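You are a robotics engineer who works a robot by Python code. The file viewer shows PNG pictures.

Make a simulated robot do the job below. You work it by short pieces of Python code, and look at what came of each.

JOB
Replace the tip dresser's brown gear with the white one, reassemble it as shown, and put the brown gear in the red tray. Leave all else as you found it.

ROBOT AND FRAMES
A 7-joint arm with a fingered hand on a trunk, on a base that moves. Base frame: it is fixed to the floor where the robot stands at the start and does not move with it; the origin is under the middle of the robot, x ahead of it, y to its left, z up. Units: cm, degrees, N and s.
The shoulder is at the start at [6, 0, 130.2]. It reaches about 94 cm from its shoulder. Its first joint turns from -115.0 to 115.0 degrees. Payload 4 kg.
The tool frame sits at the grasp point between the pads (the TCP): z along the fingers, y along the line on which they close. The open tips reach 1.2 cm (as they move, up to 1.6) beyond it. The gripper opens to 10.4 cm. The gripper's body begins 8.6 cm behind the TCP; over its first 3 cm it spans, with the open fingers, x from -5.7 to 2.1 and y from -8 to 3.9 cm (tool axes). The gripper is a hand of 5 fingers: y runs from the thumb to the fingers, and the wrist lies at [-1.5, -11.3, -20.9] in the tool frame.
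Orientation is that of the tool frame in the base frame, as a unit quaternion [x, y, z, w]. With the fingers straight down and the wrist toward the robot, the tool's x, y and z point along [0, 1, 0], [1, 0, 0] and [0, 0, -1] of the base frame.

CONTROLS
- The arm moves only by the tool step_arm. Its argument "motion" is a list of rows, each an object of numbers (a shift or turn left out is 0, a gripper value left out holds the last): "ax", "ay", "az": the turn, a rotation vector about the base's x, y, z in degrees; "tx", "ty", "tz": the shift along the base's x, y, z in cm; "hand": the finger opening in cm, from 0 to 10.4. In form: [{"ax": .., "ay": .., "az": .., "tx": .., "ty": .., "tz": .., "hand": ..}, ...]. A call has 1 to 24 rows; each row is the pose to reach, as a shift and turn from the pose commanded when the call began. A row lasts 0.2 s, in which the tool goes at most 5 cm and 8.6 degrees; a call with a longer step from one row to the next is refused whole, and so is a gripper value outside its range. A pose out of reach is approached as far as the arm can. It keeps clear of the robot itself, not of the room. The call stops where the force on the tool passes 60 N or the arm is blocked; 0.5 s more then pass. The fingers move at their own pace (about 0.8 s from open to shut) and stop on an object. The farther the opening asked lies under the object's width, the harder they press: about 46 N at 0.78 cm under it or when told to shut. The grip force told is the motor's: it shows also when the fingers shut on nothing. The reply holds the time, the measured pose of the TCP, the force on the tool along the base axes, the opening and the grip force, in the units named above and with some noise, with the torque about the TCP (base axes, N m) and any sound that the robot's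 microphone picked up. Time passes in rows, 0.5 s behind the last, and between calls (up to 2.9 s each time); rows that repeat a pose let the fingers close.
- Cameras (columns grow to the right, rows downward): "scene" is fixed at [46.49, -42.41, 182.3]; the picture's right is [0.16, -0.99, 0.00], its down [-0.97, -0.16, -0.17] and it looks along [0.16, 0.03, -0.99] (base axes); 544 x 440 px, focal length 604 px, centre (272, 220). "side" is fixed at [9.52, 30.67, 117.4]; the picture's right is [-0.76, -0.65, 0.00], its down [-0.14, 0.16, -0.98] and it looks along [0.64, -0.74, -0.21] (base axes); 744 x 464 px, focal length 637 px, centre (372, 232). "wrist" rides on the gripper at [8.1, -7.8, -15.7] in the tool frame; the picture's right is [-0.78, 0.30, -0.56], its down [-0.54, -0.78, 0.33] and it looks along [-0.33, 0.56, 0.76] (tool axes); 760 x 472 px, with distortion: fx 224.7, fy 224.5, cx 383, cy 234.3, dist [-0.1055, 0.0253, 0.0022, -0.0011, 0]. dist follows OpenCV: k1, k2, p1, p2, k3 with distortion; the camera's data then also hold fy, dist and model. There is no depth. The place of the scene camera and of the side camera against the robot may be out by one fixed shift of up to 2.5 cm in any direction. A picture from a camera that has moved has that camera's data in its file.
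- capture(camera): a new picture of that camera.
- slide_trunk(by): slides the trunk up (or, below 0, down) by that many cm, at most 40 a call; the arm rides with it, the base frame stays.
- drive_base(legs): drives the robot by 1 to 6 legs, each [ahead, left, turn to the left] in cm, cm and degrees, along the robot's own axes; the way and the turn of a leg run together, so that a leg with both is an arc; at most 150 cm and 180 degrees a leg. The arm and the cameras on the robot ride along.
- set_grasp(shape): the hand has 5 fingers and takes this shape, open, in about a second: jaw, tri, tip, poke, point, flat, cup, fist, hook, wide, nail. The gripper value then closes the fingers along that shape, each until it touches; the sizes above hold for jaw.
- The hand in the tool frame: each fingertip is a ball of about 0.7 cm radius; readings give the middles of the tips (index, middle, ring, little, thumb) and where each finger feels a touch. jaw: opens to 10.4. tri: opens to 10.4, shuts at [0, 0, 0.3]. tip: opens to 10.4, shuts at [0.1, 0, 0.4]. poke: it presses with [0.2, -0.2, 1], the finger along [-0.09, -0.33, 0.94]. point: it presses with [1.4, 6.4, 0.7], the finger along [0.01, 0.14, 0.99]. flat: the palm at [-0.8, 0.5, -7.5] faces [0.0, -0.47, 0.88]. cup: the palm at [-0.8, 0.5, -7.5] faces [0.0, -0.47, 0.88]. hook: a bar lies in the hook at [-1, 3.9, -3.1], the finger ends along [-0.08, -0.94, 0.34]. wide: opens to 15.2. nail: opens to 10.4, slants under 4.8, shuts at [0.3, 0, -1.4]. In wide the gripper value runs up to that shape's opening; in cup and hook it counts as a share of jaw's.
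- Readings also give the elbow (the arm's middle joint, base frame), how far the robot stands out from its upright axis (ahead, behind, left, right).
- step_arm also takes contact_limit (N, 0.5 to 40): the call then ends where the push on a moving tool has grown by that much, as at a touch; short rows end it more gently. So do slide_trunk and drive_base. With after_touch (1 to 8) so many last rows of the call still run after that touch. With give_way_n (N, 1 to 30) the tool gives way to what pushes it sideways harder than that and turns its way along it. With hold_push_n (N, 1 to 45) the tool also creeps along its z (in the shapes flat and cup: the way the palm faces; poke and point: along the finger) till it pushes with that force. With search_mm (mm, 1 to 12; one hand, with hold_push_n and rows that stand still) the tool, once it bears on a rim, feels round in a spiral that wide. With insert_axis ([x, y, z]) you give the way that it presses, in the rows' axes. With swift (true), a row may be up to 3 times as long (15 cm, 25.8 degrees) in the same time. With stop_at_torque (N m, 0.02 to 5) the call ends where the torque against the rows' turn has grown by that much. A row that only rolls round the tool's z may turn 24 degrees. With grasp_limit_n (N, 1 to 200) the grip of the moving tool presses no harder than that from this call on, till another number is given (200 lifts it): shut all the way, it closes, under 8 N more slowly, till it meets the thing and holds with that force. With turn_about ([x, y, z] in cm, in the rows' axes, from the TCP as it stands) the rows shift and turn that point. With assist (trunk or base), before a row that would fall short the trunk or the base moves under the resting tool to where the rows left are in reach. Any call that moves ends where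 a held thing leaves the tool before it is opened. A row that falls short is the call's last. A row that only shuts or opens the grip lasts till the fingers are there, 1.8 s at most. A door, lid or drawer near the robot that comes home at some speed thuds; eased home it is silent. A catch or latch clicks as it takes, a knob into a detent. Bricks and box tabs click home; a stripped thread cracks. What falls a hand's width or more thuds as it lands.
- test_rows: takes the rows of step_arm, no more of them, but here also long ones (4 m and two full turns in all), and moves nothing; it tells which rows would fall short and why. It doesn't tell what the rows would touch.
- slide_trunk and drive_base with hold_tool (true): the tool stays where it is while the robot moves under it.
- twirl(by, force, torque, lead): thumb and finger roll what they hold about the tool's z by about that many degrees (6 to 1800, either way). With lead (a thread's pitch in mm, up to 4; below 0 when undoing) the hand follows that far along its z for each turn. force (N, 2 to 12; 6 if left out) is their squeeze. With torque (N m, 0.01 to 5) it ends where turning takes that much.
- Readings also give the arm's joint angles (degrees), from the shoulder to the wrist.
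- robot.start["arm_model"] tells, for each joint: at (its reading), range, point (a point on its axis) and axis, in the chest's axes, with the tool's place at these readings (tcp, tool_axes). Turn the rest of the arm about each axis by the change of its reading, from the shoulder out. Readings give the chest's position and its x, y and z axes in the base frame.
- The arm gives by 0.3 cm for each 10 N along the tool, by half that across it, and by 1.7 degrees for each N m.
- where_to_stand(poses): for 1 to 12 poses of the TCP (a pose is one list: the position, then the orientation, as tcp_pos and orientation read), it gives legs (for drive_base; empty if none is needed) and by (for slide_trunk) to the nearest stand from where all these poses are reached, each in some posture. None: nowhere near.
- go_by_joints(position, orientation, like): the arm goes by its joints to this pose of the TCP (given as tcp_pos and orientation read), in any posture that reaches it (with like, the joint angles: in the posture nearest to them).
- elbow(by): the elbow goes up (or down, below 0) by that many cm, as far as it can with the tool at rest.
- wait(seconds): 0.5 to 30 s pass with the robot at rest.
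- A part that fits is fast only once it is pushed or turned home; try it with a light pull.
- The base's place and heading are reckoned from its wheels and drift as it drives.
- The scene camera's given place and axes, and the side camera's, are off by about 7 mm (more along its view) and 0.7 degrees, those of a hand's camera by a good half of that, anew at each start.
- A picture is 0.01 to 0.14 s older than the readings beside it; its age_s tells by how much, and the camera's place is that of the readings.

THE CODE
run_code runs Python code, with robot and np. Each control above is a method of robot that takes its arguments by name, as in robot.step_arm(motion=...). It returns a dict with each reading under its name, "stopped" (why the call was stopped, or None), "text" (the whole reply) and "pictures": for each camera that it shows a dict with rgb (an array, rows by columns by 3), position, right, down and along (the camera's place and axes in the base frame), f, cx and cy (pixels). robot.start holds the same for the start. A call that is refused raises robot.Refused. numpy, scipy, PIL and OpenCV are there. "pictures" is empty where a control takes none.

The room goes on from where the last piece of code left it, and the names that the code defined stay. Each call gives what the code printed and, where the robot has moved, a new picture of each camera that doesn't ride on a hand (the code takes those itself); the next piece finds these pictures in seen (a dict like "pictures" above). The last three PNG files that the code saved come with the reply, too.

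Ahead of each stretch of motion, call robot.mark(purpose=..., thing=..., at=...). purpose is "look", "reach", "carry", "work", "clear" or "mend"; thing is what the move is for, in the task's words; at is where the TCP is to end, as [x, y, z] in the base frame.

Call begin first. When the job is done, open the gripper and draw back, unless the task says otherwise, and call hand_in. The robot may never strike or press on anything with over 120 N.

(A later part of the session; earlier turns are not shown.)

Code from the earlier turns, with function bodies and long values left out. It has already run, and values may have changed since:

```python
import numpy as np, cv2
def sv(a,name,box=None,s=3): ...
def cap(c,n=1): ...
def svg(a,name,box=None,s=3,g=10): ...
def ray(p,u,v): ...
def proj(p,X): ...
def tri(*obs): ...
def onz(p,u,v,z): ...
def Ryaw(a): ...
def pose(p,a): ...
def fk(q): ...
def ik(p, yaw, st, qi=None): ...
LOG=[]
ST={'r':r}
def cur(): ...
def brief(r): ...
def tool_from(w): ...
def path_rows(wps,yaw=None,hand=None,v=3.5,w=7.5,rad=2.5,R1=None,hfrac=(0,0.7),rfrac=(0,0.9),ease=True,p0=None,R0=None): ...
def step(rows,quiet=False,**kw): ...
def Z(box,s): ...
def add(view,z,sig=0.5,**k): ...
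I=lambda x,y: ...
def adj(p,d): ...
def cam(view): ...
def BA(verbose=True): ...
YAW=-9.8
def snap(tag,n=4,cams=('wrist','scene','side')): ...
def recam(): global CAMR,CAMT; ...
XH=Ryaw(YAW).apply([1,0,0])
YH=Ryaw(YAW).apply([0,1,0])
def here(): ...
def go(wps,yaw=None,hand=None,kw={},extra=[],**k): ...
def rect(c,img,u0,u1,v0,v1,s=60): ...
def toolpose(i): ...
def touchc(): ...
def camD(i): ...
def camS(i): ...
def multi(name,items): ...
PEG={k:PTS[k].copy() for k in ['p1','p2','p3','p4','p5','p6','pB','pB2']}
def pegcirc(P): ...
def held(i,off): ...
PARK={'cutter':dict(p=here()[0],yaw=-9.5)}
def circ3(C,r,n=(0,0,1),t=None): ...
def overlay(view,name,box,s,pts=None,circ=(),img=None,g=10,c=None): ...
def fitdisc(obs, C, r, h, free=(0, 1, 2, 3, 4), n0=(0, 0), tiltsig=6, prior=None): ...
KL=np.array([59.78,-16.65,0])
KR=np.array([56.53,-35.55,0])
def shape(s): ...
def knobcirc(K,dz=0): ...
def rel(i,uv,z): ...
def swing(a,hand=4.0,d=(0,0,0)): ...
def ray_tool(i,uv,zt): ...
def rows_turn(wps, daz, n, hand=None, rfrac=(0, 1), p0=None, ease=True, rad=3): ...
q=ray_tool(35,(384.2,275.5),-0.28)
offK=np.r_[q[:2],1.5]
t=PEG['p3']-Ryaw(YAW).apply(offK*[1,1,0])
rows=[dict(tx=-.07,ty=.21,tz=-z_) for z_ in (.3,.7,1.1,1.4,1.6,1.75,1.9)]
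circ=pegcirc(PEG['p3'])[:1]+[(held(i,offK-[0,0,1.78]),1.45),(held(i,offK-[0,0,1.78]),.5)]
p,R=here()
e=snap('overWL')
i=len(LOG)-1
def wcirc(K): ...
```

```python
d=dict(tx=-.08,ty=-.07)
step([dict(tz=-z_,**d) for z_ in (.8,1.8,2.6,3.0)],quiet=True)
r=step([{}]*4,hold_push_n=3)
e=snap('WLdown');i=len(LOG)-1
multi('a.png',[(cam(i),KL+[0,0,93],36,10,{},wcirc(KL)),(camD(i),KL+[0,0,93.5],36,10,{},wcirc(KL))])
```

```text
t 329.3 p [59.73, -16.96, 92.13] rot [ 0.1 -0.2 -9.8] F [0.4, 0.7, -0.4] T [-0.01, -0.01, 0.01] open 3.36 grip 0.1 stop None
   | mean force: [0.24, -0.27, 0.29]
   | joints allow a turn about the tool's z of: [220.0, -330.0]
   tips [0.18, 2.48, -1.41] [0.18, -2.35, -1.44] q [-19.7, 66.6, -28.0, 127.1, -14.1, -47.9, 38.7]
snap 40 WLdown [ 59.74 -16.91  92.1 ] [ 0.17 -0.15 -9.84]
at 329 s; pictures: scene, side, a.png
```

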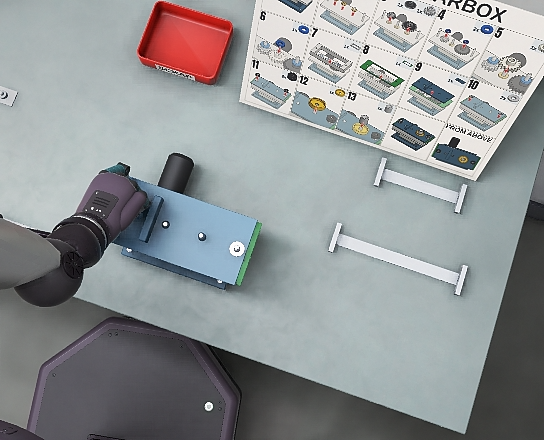

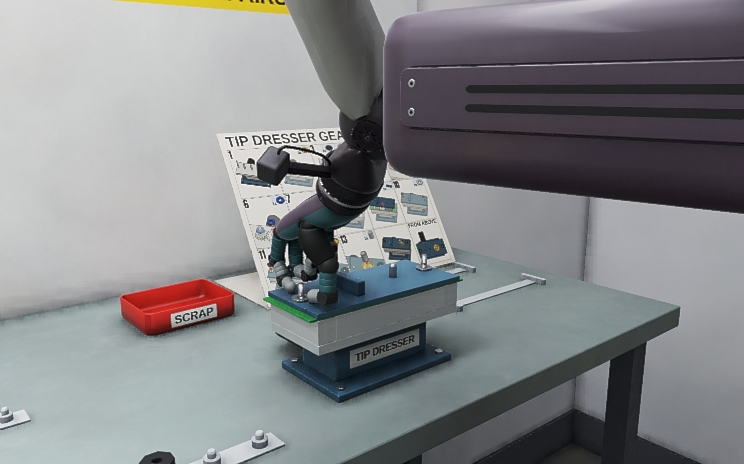

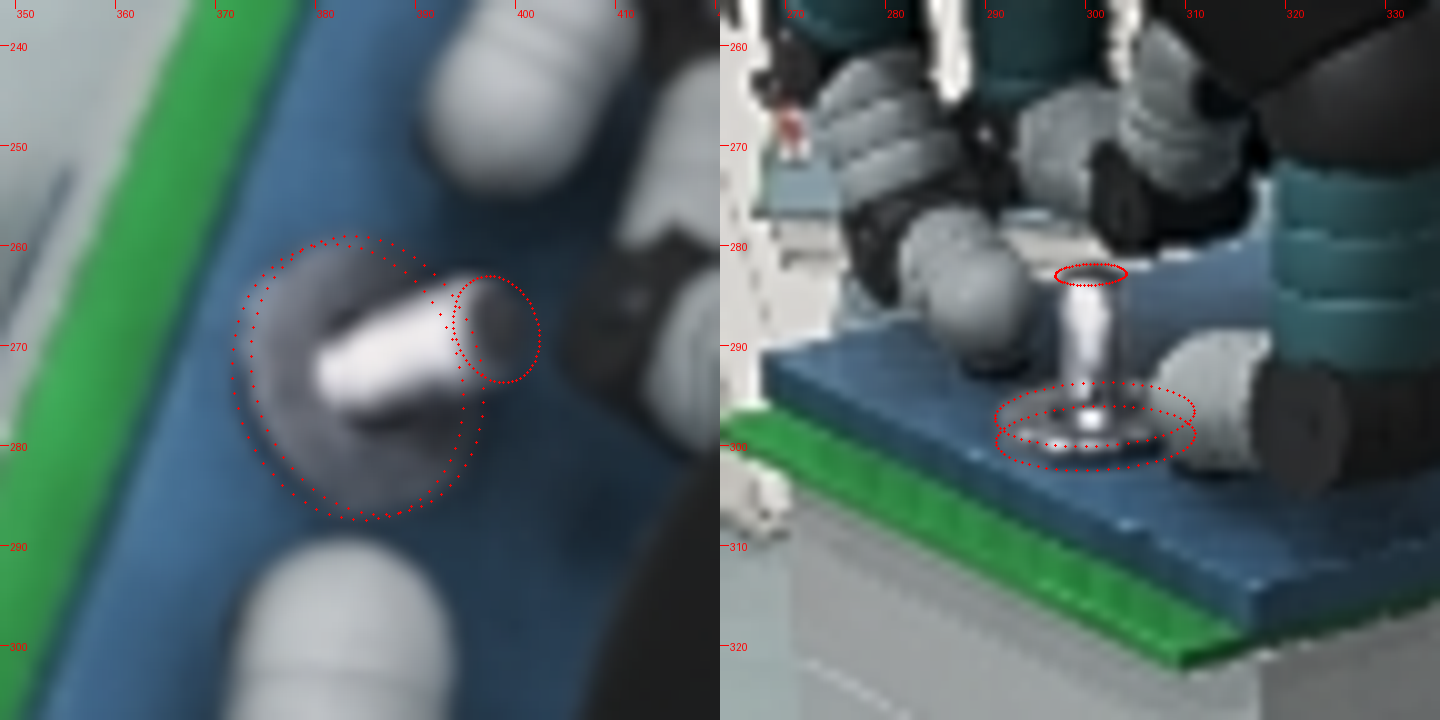

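```python
r=step([{}]*6,hold_push_n=3)
if r['ft_force'][2]>1.2:
    r=step([dict(hand=0),{},{}],hold_push_n=3,grasp_limit_n=5)
e=snap('WLshut');i=len(LOG)-1
multi('a.png',[(cam(i),KL+[0,0,93],36,10,{},wcirc(KL)),(camD(i),KL+[0,0,93.5],36,10,{},wcirc(KL))])
```

```text
t 330.6 p [59.82, -16.91, 92.1] rot [ 0.2 -0.3 -9.8] F [-0.2, -0.1, 3.0] T [0.0, -0.02, 0.03] open 3.38 grip 0.1 stop None
   | mean force: [-0.16, 0.04, 1.41]
   | touch: [[0.58, 1.85, -0.8], -, -, -, [0.0, -2.63, -0.74]]
   | joints allow a turn about the tool's z of: [220.0, -330.0]
   tips [0.19, 2.3, -1.52] [0.16, -2.52, -1.49] q [-19.7, 67.0, -27.9, 126.8, -13.7, -48.1, 38.7]
t 331.9 p [59.79, -16.95, 92.12] rot [ 0.2 -0.3 -9.8] F [2.5, -1.7, 2.0] T [0.01, 0.0, -0.01] open 2.05 grip 5.0 stop None
   | mean force: [0.76, -0.06, 3.55]
   | touch: [[0.4, 1.22, -0.84], -, -, -, -]
   | joints allow a turn about the tool's z of: [220.0, -330.0]
   tips [0.35, 1.4, -1.38] [0.22, -1.93, -1.65] q [-19.6, 67.0, -27.9, 126.9, -13.8, -48.1, 38.7]
snap 41 WLshut [ 59.88 -16.86  91.98] [ 0.19 -0.24 -9.87]
at 332 s; pictures: scene, side, a.png
```

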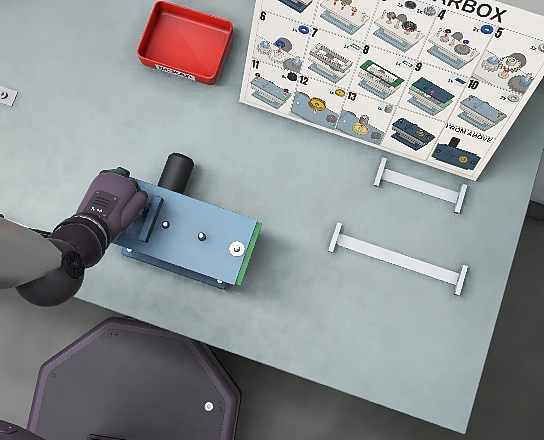

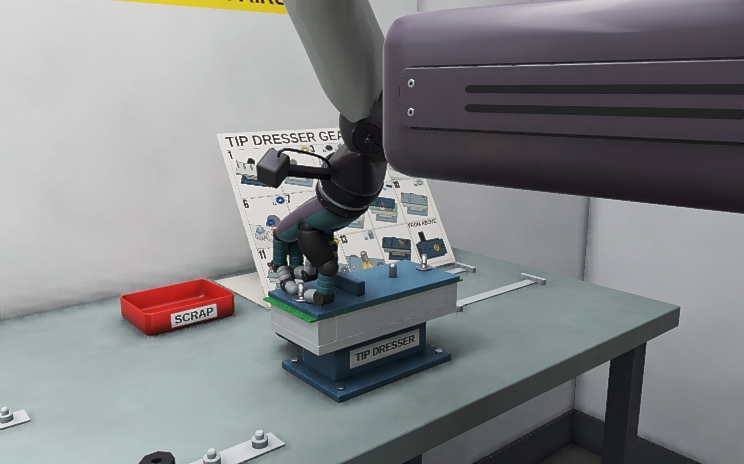

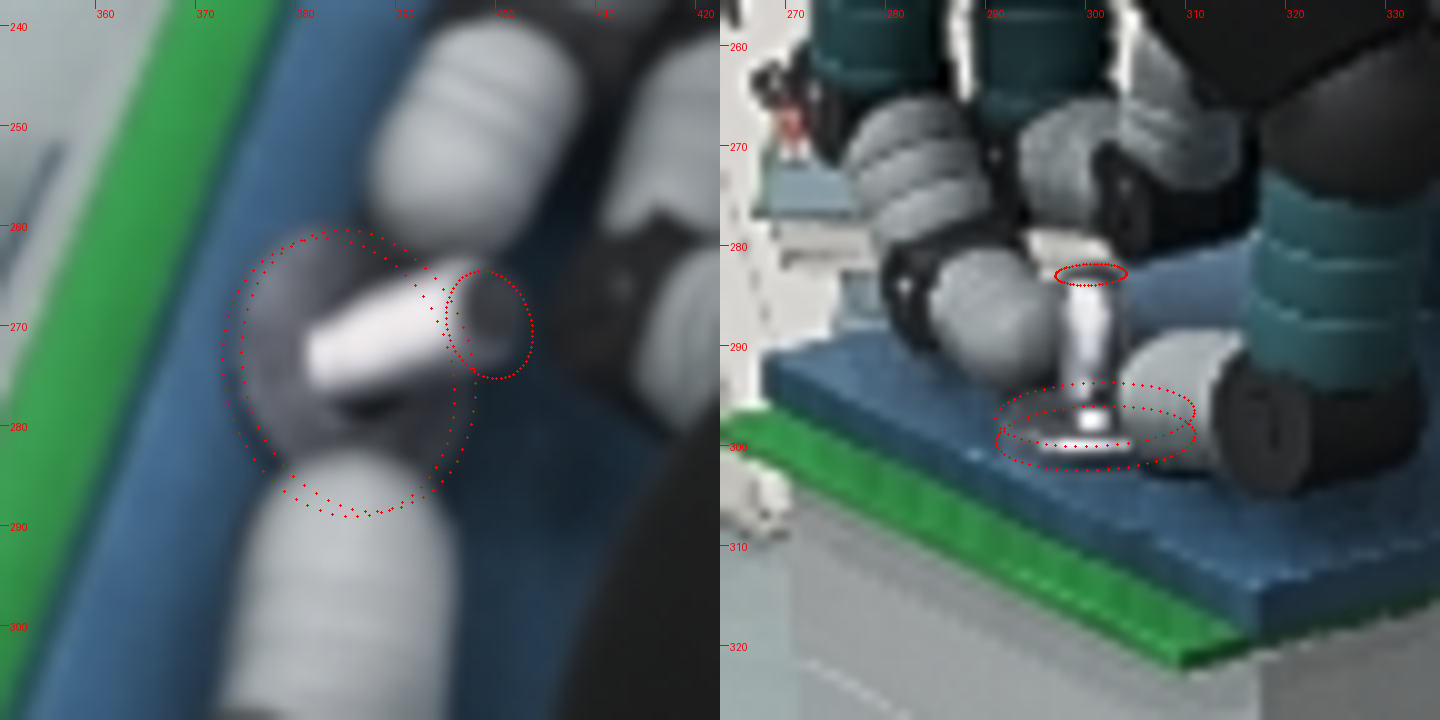

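```python
r=step([{}]*4,hold_push_n=2)
e=snap('WLshut2');i=len(LOG)-1
multi('a.png',[(cam(i),KL+[0,0,93],36,10,{},[]),(camD(i),KL+[0,0,93.5],36,10,{},[])])
```

```text
t 333.5 p [59.81, -16.94, 91.98] rot [ 0.2 -0.3 -9.8] F [2.5, -0.9, 1.4] T [0.01, 0.02, -0.04] open 1.21 grip 5.1 stop None
   | mean force: [1.57, -0.68, 2.33]
   | touch: [[0.47, 0.88, -0.69], -, -, -, [0.2, -1.05, -0.81]]
   | joints allow a turn about the tool's z of: [220.0, -330.0]
   tips [0.35, 1.34, -1.3] [0.34, -1.47, -1.64] q [-19.6, 66.8, -27.9, 127.0, -14.0, -47.9, 38.7]
snap 42 WLshut2 [ 59.91 -17.    91.99] [ 0.06 -0.26 -9.81]
at 334 s; pictures: scene, side, a.png
```

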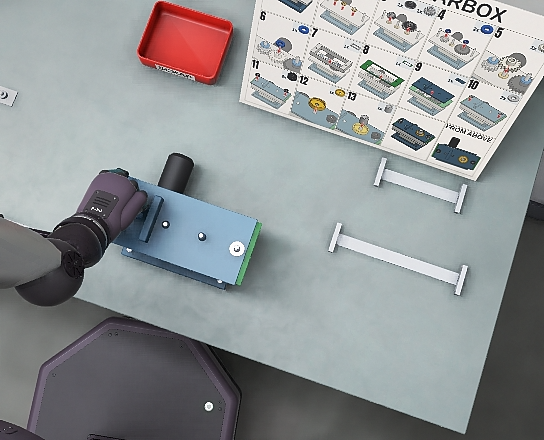

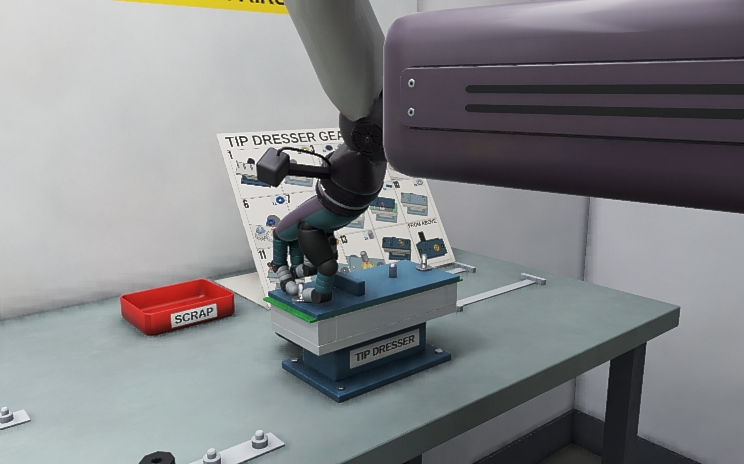

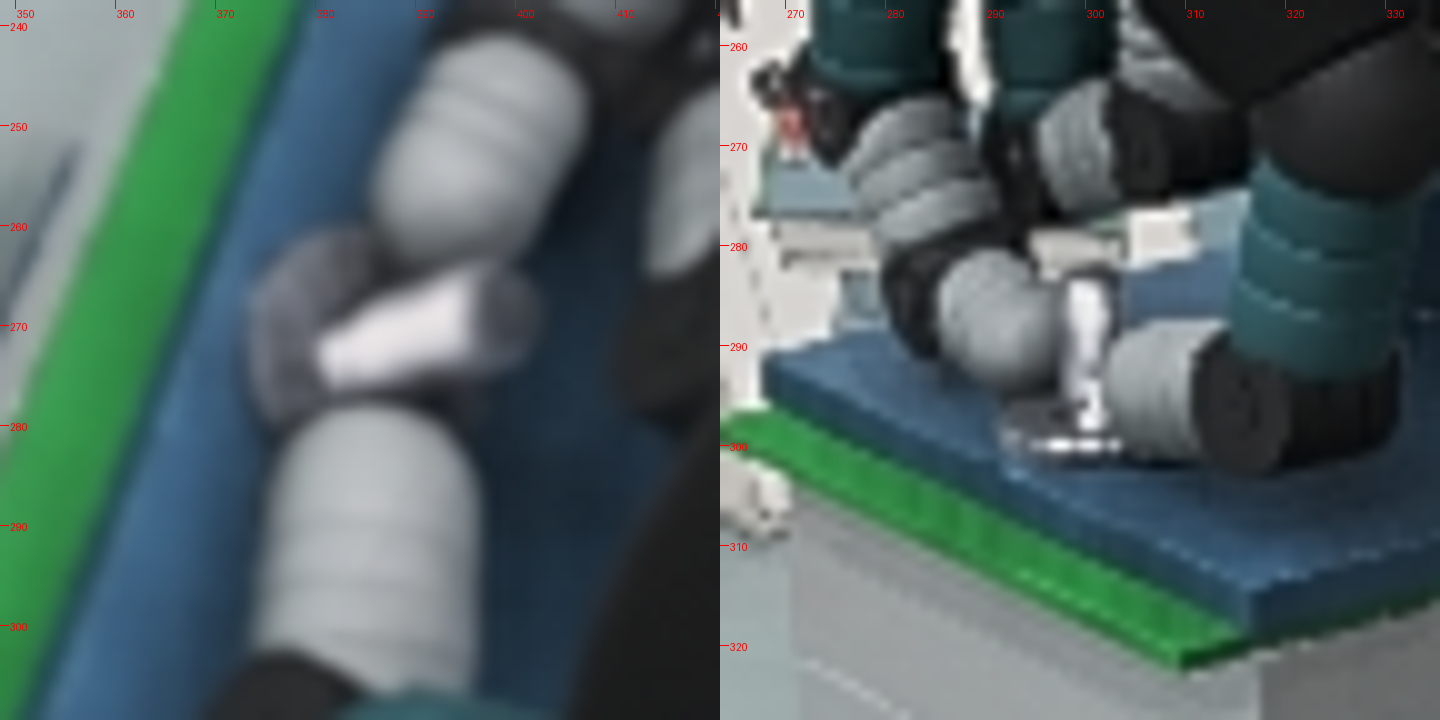

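```python
robot.mark(purpose='carry',thing='left washer to a parking peg',at=[54.5,-0.4,82.2])
r=step([dict(tz=z_) for z_ in (.4,1.1,1.9,2.6)])
e=snap('WLlift');i=len(LOG)-1
multi('a.png',[(cam(i),KL+[0,0,95],36,10,{},[]),(camD(i),KL+[0,0,94.5],36,10,{},[])])
```

```text
t 334.8 p [59.82, -16.9, 94.63] rot [ 0.1 -0.2 -9.7] F [0.4, -0.6, -0.3] T [-0.01, 0.01, -0.02] open 1.18 grip 5.0 stop None
   | touch: [[0.34, 0.79, -0.66], -, -, -, [0.19, -1.13, -0.84]]
   | joints allow a turn about the tool's z of: [230.0, -340.0]
   tips [0.32, 1.3, -1.29] [0.33, -1.49, -1.5] q [-19.8, 61.4, -29.1, 129.4, -16.5, -45.5, 38.6]
snap 43 WLlift [ 59.79 -16.88  94.65] [ 0.08 -0.26 -9.78]
at 335 s; pictures: scene, side, a.png
```

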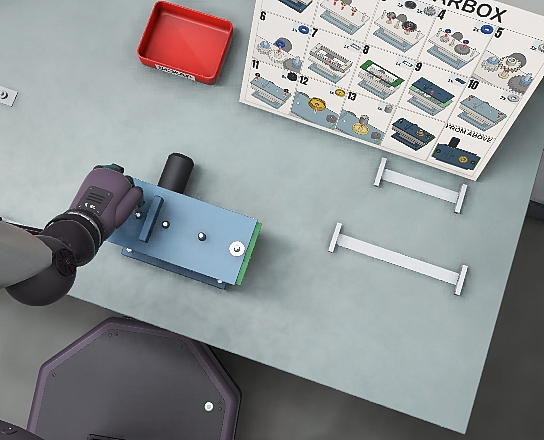

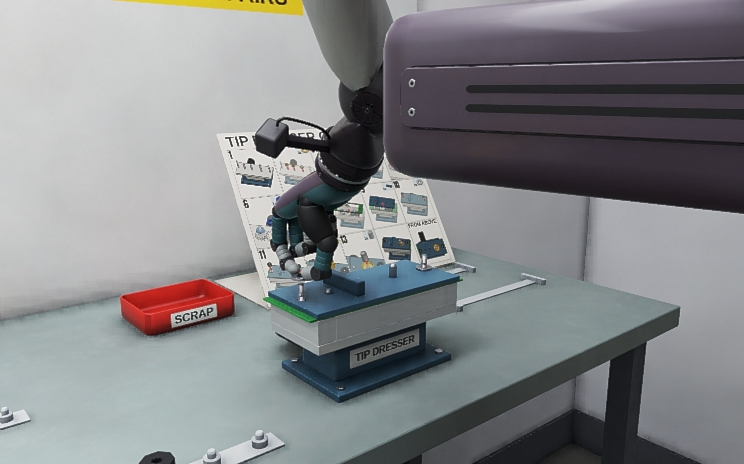

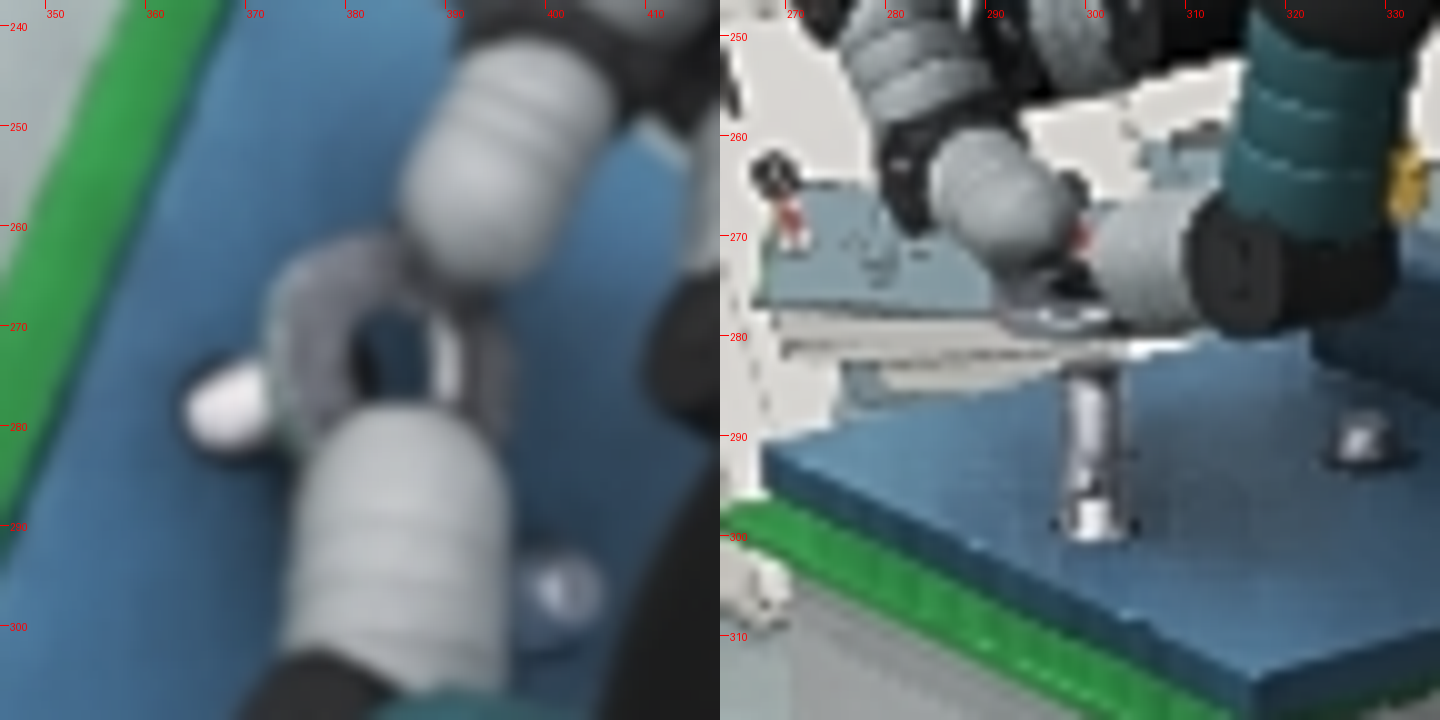

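```python
q=ray_tool(43,(385.3,274),-0.92);print(q)
offW=np.r_[q[:2],-0.66]
def carry_small(P,off,hz,via,v=3.2,rad=3.5):
    t=P-Ryaw(YAW).apply(off*[1,1,0]);t[2]=hz
    p,R=here();return go([p+[0,0,1.5]]+via+[t+[0,0,3],t],YAW,v=v,rad=rad)
carry_small(PEG['p2'],offW,83.7,[[57.5,-7,96]],v=2.6)
e=snap('hover2');i=len(LOG)-1
def heldW(i): return [(held(i,offW-[0,0,.26]),1.12),(held(i,offW-[0,0,.26]),.5)]
circ=pegcirc(PEG['p2'])+heldW(i)
multi('a.png',[(cam(i),PEG['p2'],36,10,{},circ),(camD(i),PEG['p2']+[0,0,1.8],25,14,{},circ)])
print(held(i,offW)-PEG['p2'])
```

```text
[ 0.3  -0.15 -0.92]
t 338.1 p [54.56, -0.47, 83.66] rot [ 0.1 -0.2 -9.8] F [-0.5, 0.4, -0.8] T [0.01, -0.01, 0.0] open 1.18 grip 4.7 stop None
   | touch: [[0.16, 0.78, -0.71], -, -, -, [0.23, -1.1, -0.83]]
   | joints allow a turn about the tool's z of: [30.0, -170.0]
   tips [0.32, 1.3, -1.29] [0.33, -1.49, -1.5] q [-50.9, 79.9, -16.5, 120.7, 23.4, -42.4, 40.2]
snap 44 hover2 [54.52 -0.45 83.61] [ 0.08 -0.19 -9.81]
[-0.09 -0.01  0.61]
at 338 s; pictures: scene, side, a.png
```

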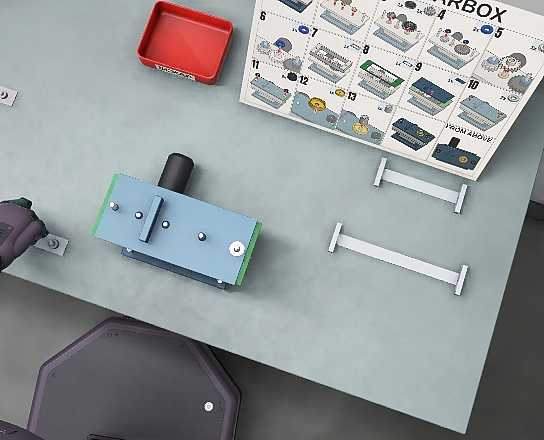

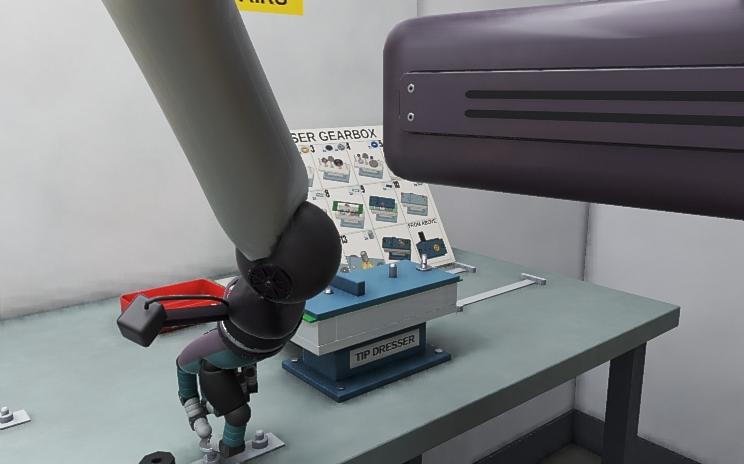

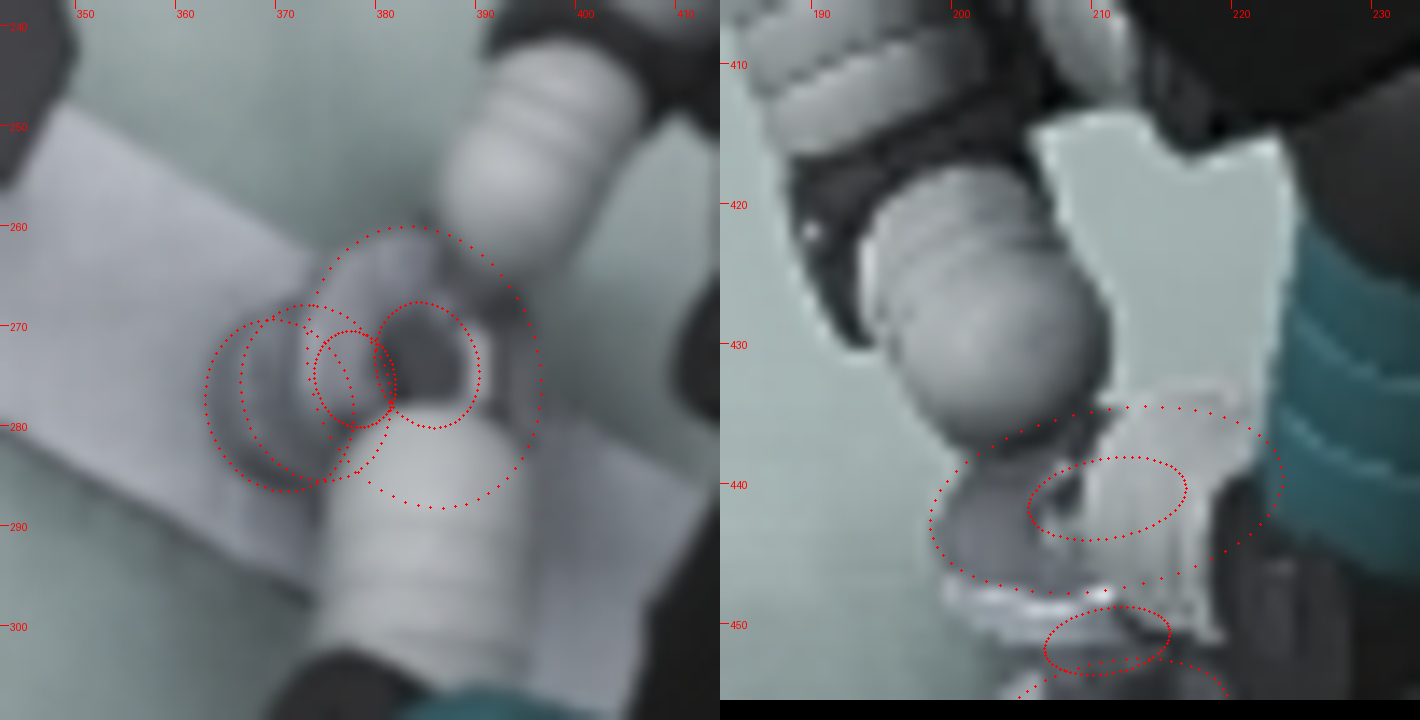

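```python
rows=[dict(tx=.07,tz=-z_) for z_ in (.3,.65,.95,1.2,1.35,1.45)]
r=step(rows,contact_limit=2)
e=snap('seat2');i=len(LOG)-1
circ=pegcirc(PEG['p2'])[:1]+heldW(i)
multi('a.png',[(cam(i),PEG['p2'],36,10,{},circ),(camD(i),PEG['p2']+[0,0,1.],25,14,{},circ)])
```

```text
t 339.9 p [54.62, -0.62, 82.35] rot [ 0.1 -0.2 -9.8] F [-0.8, 0.4, -0.5] T [-0.02, -0.01, -0.01] open 1.18 grip 4.7 stop stopped in row 6: the force on the tool changed by as much as was asked; the commanded pose now lies on the row's line, as far along as the tool got
   | touch: [[0.31, 0.86, -0.65], -, -, -, [0.17, -1.23, -0.79]]
   | joints allow a turn about the tool's z of: [30.0, -160.0]
   | stopped in row 6: the force on the tool changed by as much as was asked; the commanded pose now lies on the row's line, as far along as the tool got
   tips [0.32, 1.3, -1.29] [0.33, -1.49, -1.5] q [-50.5, 81.9, -16.1, 118.8, 23.8, -42.6, 40.1]
snap 45 seat2 [54.79 -0.47 82.35] [ 0.04 -0.18 -9.79]
at 340 s; pictures: scene, side, a.png
```

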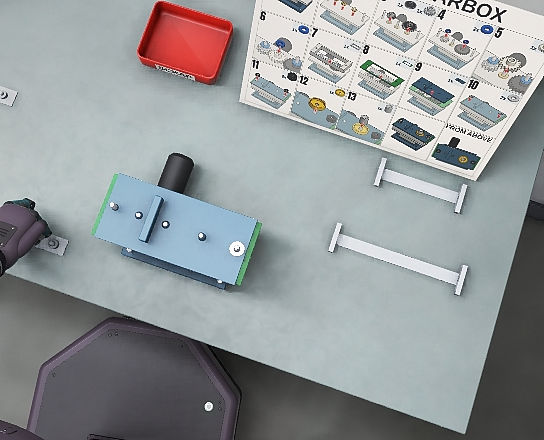

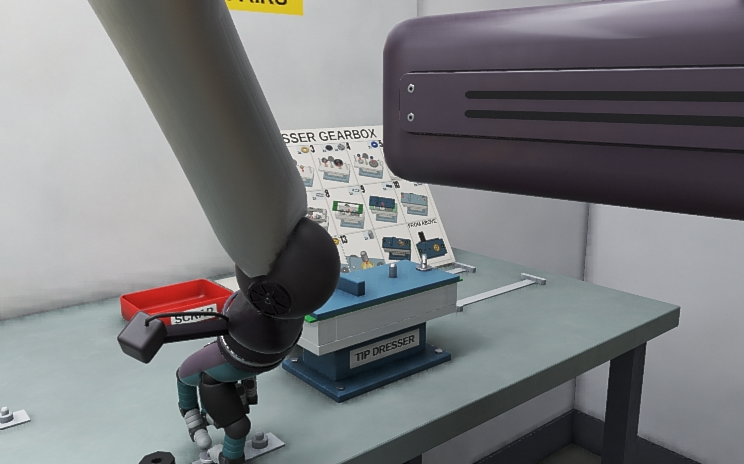

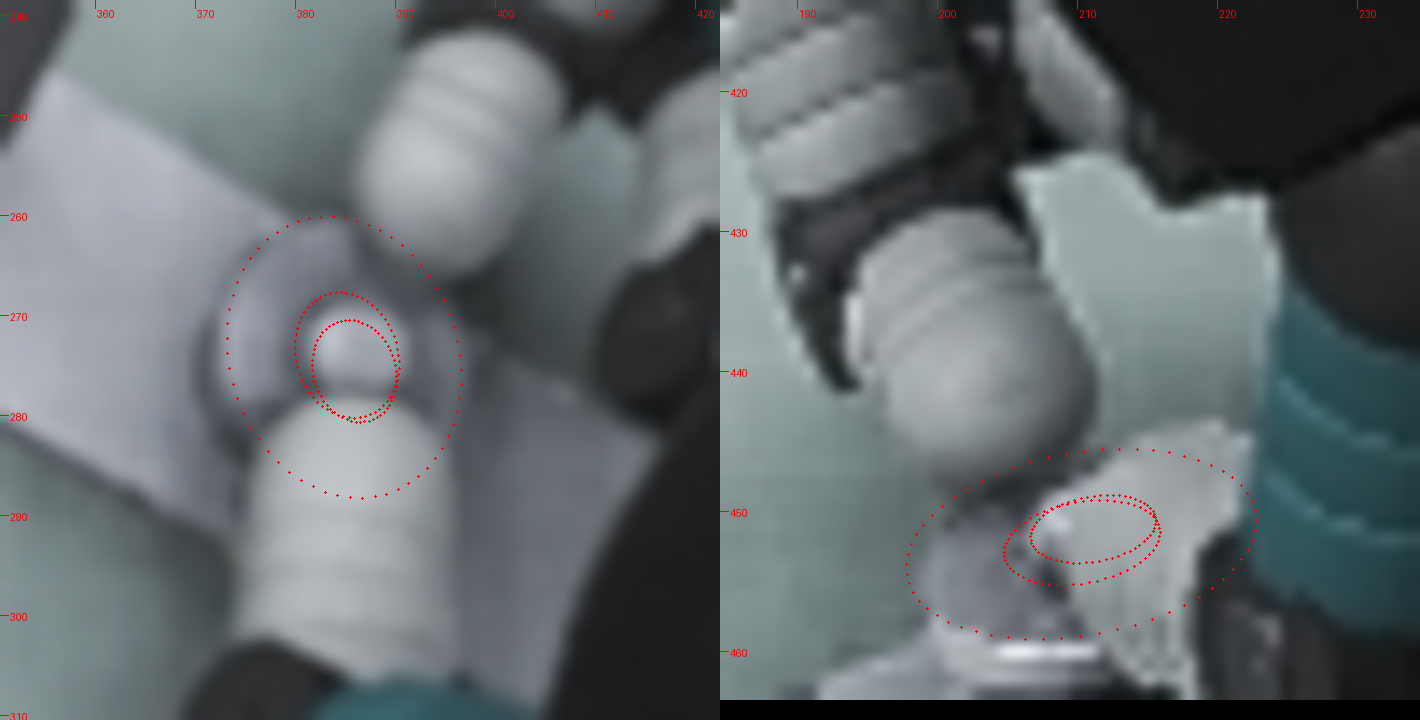

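```python
PARK['washL']=dict(p=here()[0],yaw=YAW)
robot.mark(purpose='clear',thing='left washer on its peg',at=[54.7,-0.5,85])
step([dict(hand=2.6),dict(hand=3.25),dict(tz=.8),dict(tz=2.5)],quiet=True)
snap('WLparked')
robot.mark(purpose='reach',thing='right washer',at=[56.5,-35.8,92.05])
p,R=here()
t=KR-.27*XH+.08*YH
go([p+[0,-1,5],[56,-10,97.5],t+[0,0,97.5],t+[0,0,95]],YAW,3.25,v=4.2,rad=4)
e=snap('overWR');i=len(LOG)-1
multi('a.png',[(cam(i),KR+[0,0,94],36,10,{},wcirc(KR)),(camD(i),KR+[0,0,94.5],36,10,{},wcirc(KR))])
multi('b.png',[(cam(i-1),PEG['p2'],36,10,{},[]),(camD(i),PEG['p2']+[0,0,1.],25,14,{},[])])
```

```text
snap 46 WLparked [54.58 -0.44 84.87] [ 0.03 -0.22 -9.84]
t 346.1 p [56.7, -35.79, 95.08] rot [ 0.   0.3 -9.8] F [0.0, 0.0, 0.2] T [0.03, 0.0, -0.03] open 3.29 grip 0.1 stop None
   | joints allow a turn about the tool's z of: [240.0, -310.0]
   tips [0.18, 2.34, -1.4] [0.19, -2.35, -1.49] q [9.6, 64.8, -39.3, 119.0, -48.6, -55.4, 42.3]
snap 47 overWR [ 56.74 -35.81  95.12] [-0.15  0.28 -9.77]
at 346 s; pictures: scene, side, a.png, b.png
```

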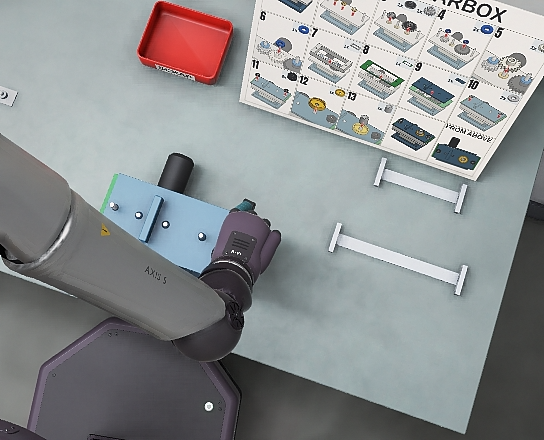

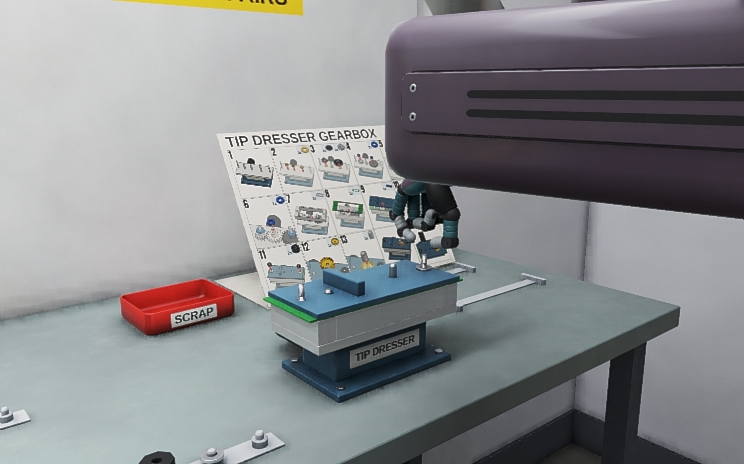

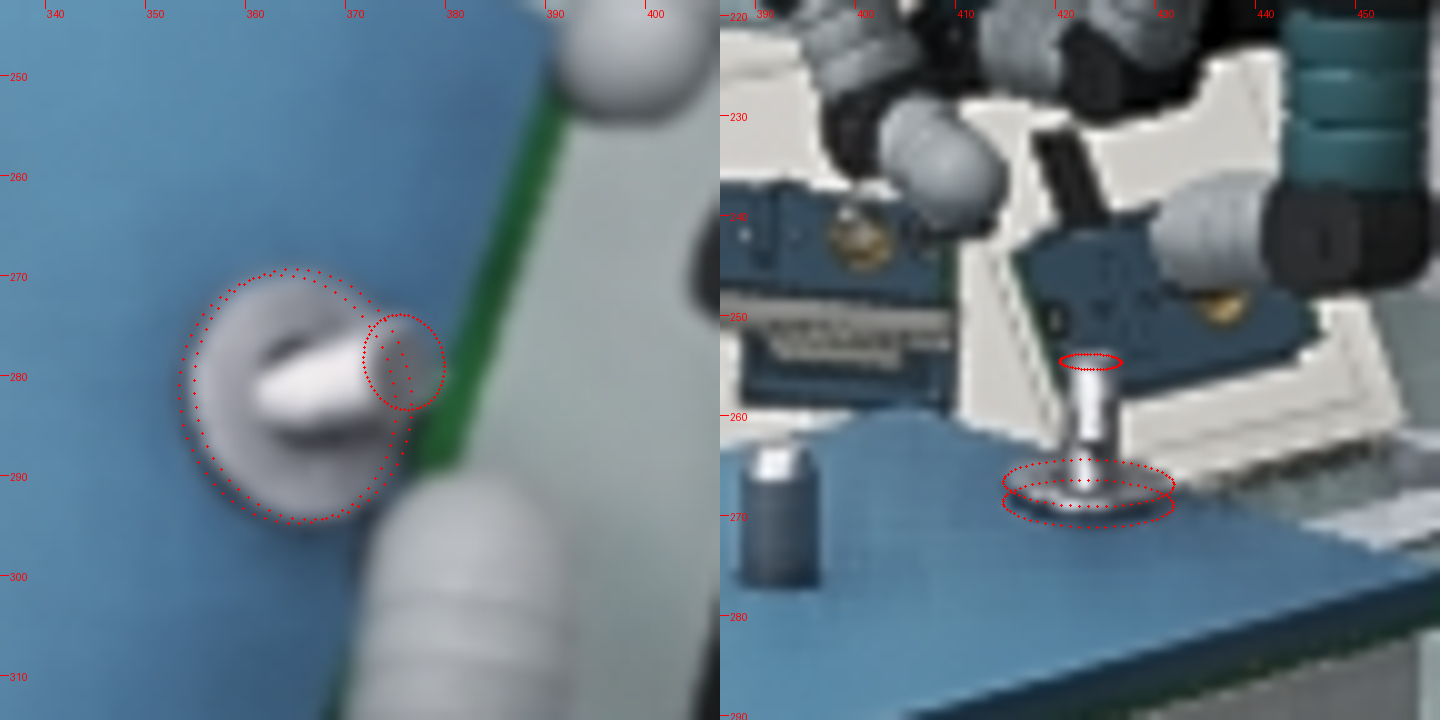

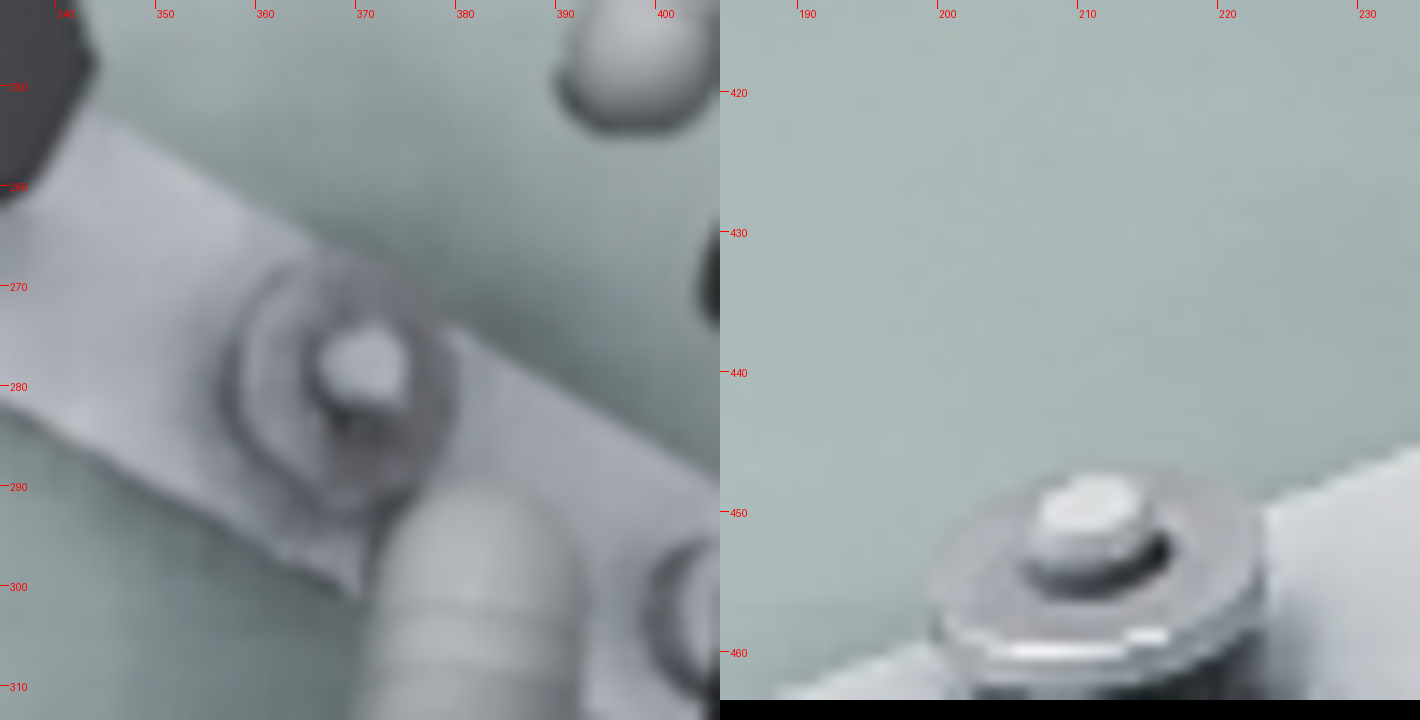

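```python
def nailpick(dx,dy,dz,lift=2.6):
    d=dict(tx=dx,ty=dy)
    step([dict(tz=-dz*f,**d) for f in (.25,.6,.87,1)],quiet=True)
    r=step([{}]*7,hold_push_n=3)
    if r['ft_force'][2]<1.2: r=step([{}]*4,hold_push_n=3)
    r=step([dict(hand=0)]+[{}]*7,hold_push_n=2.5,grasp_limit_n=5)
    return r
nailpick(-.18,-.02,2.85)
e=snap('WRshut');i=len(LOG)-1
multi('a.png',[(cam(i),KR+[0,0,93],36,10,{},[]),(camD(i),KR+[0,0,93.5],36,10,{},[])])
```

```text
t 349.0 p [56.35, -35.97, 92.04] rot [ -0.1   0.1 -10. ] F [1.3, -0.6, 4.3] T [0.03, -0.06, 0.0] open 3.3 grip 0.0 stop None
   | mean force: [-0.17, -0.36, 2.13]
   | touch: [[0.54, 1.91, -0.73], -, -, -, -]
   | joints allow a turn about the tool's z of: [240.0, -310.0]
   tips [0.18, 2.34, -1.4] [0.19, -2.35, -1.49] q [11.3, 70.1, -36.9, 116.7, -44.2, -57.1, 39.3]
t 352.0 p [56.39, -35.95, 92.04] rot [  0.1   0.2 -10. ] F [1.9, -2.4, 2.6] T [0.02, -0.01, 0.0] open 1.53 grip 5.2 stop None
   | mean force: [1.13, -1.42, 2.75]
   | touch: [[0.58, 1.04, -0.77], -, -, -, [0.37, -1.07, -0.73]]
   | joints allow a turn about the tool's z of: [240.0, -310.0]
   tips [0.31, 1.47, -1.37] [0.3, -1.58, -1.46] q [11.3, 69.9, -37.0, 116.8, -44.6, -56.9, 39.4]
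snap 48 WRshut [ 56.49 -35.98  92.07] [-0.09  0.3  -9.84]
at 352 s; pictures: scene, side, a.png
```

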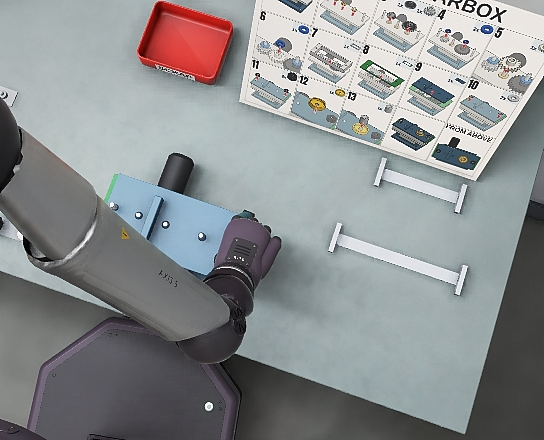

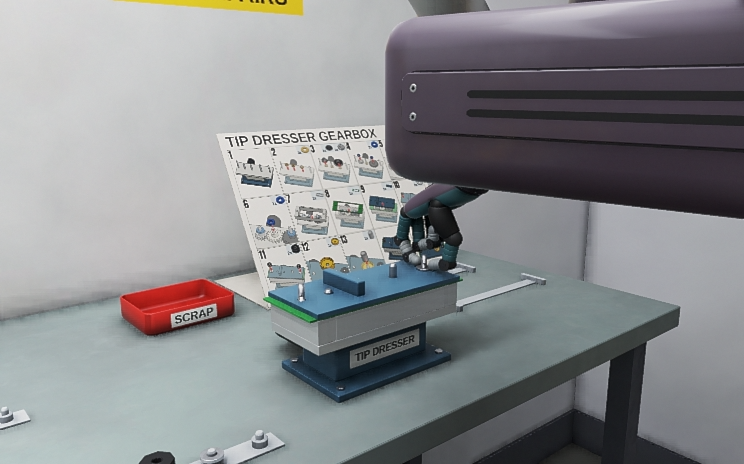

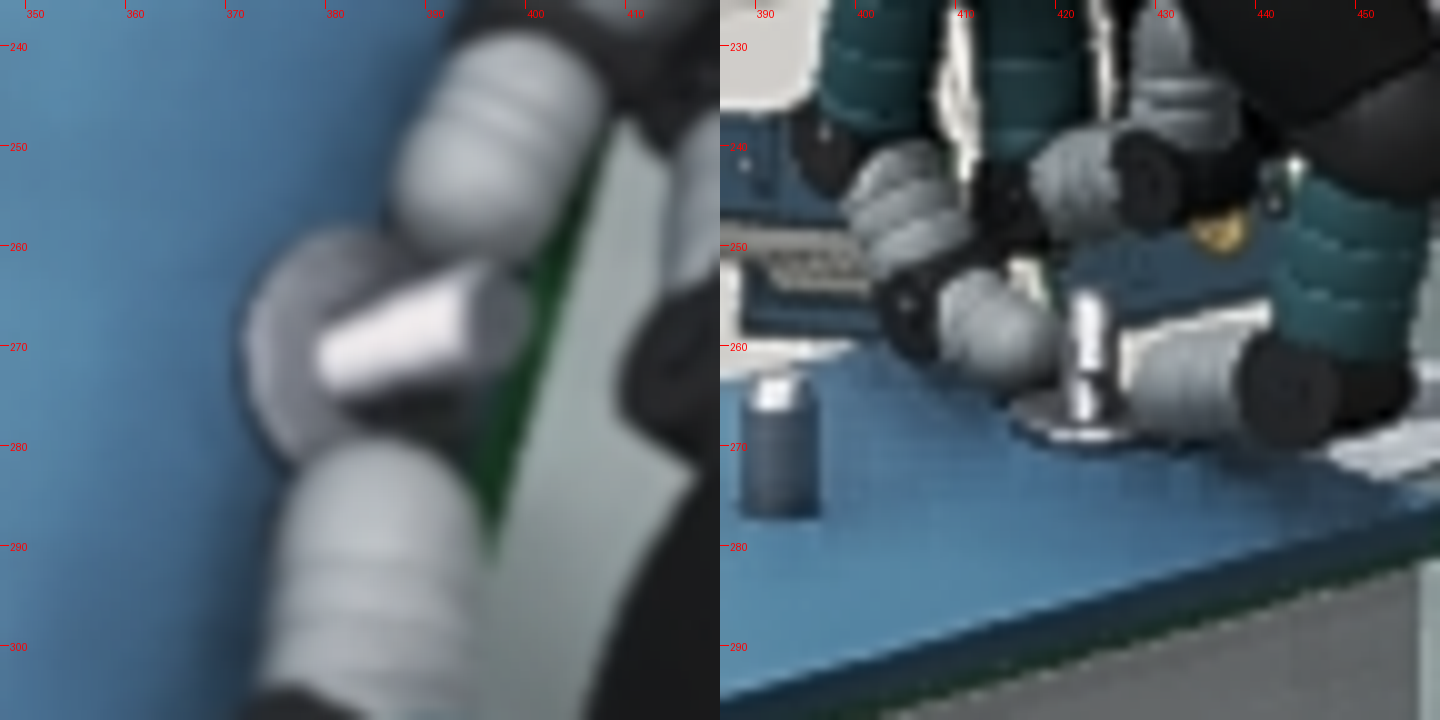

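```python
robot.mark(purpose='carry',thing='right washer to a parking peg',at=[53.7,-5.4,82.3])
r=step([dict(tz=z_,ty=.17,tx=.03) for z_ in (.1,.5,1.2,2.0,2.7)])
e=snap('WRlift');i=len(LOG)-1
multi('a.png',[(cam(i),KR+[0,0,95],36,10,{},heldW(i)),(camD(i),KR+[0,0,94.5],36,10,{},heldW(i))])
```

```text
t 353.7 p [56.57, -35.79, 94.62] rot [-0.1  0.2 -9.8] F [0.4, 0.1, -0.3] T [-0.01, -0.01, -0.06] open 1.54 grip 3.1 stop None
   | touch: [[0.46, 1.05, -0.74], -, -, -, [0.08, -1.21, -0.73]]
   | joints allow a turn about the tool's z of: [240.0, -310.0]
   tips [0.28, 1.42, -1.37] [0.19, -1.78, -1.51] q [10.4, 65.3, -38.5, 119.1, -47.9, -55.7, 40.9]
snap 49 WRlift [ 56.62 -35.82  94.71] [-0.12  0.32 -9.75]
at 354 s; pictures: scene, side, a.png
```

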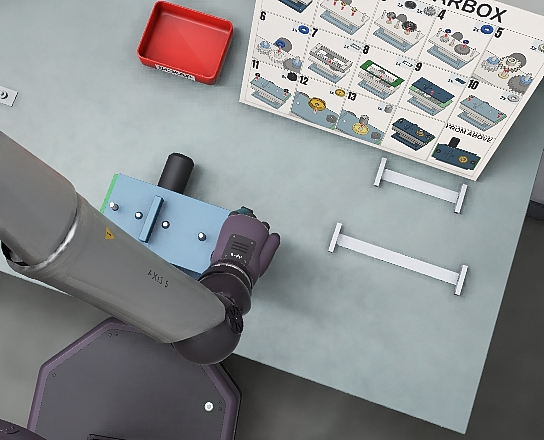

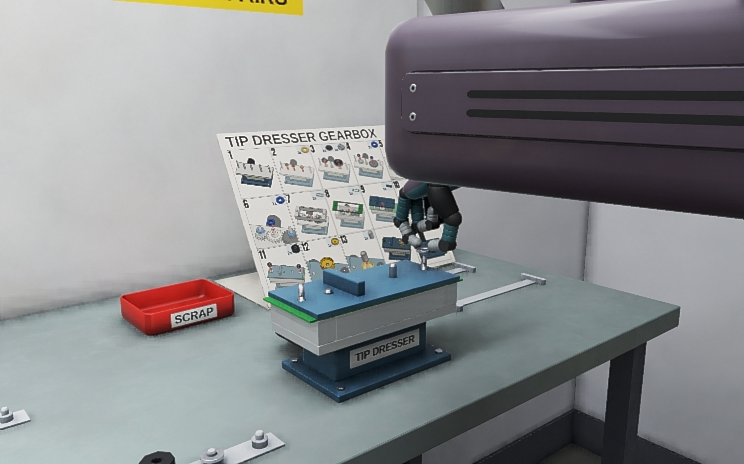

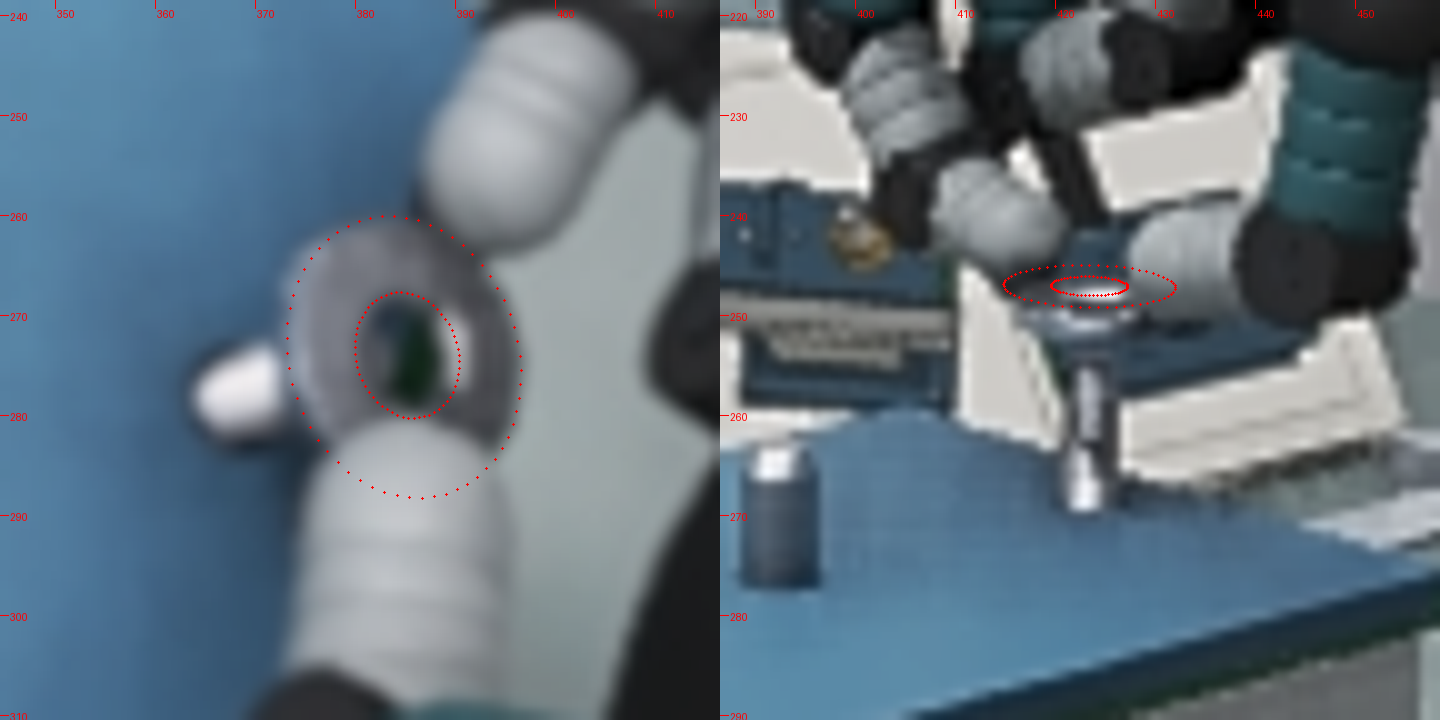

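```python
carry_small(PEG['p1'],offW,83.8,[[55,-6,96.5]],v=3.0,rad=2.5)
e=snap('hover1');i=len(LOG)-1
circ=pegcirc(PEG['p1'])+heldW(i)
multi('a.png',[(cam(i),PEG['p1'],36,10,{},circ),(camD(i),PEG['p1']+[0,0,.8],25,14,{},circ)])
print(held(i,offW)-PEG['p1'])
```

```text
t 354.5 p [56.28, -35.62, 94.88] rot [-0.1  0.2 -9.8] F [0.5, -0.9, -0.2] T [0.01, 0.01, 0.02] open 0.64 grip 0.1 stop stopped in row 2: the held thing left the tool; the commanded pose is now the measured one
   | joints allow a turn about the tool's z of: [240.0, -310.0]
   | stopped in row 2: the held thing left the tool; the commanded pose is now the measured one
   tips [0.44, 0.81, -1.33] [0.33, -1.2, -1.49] q [10.3, 64.6, -38.4, 119.6, -48.1, -55.3, 40.8]
snap 50 hover1 [ 56.41 -35.63  94.86] [-0.03  0.29 -9.86]
[  2.67 -30.26  11.88]
at 355 s; pictures: scene, side, a.png
```

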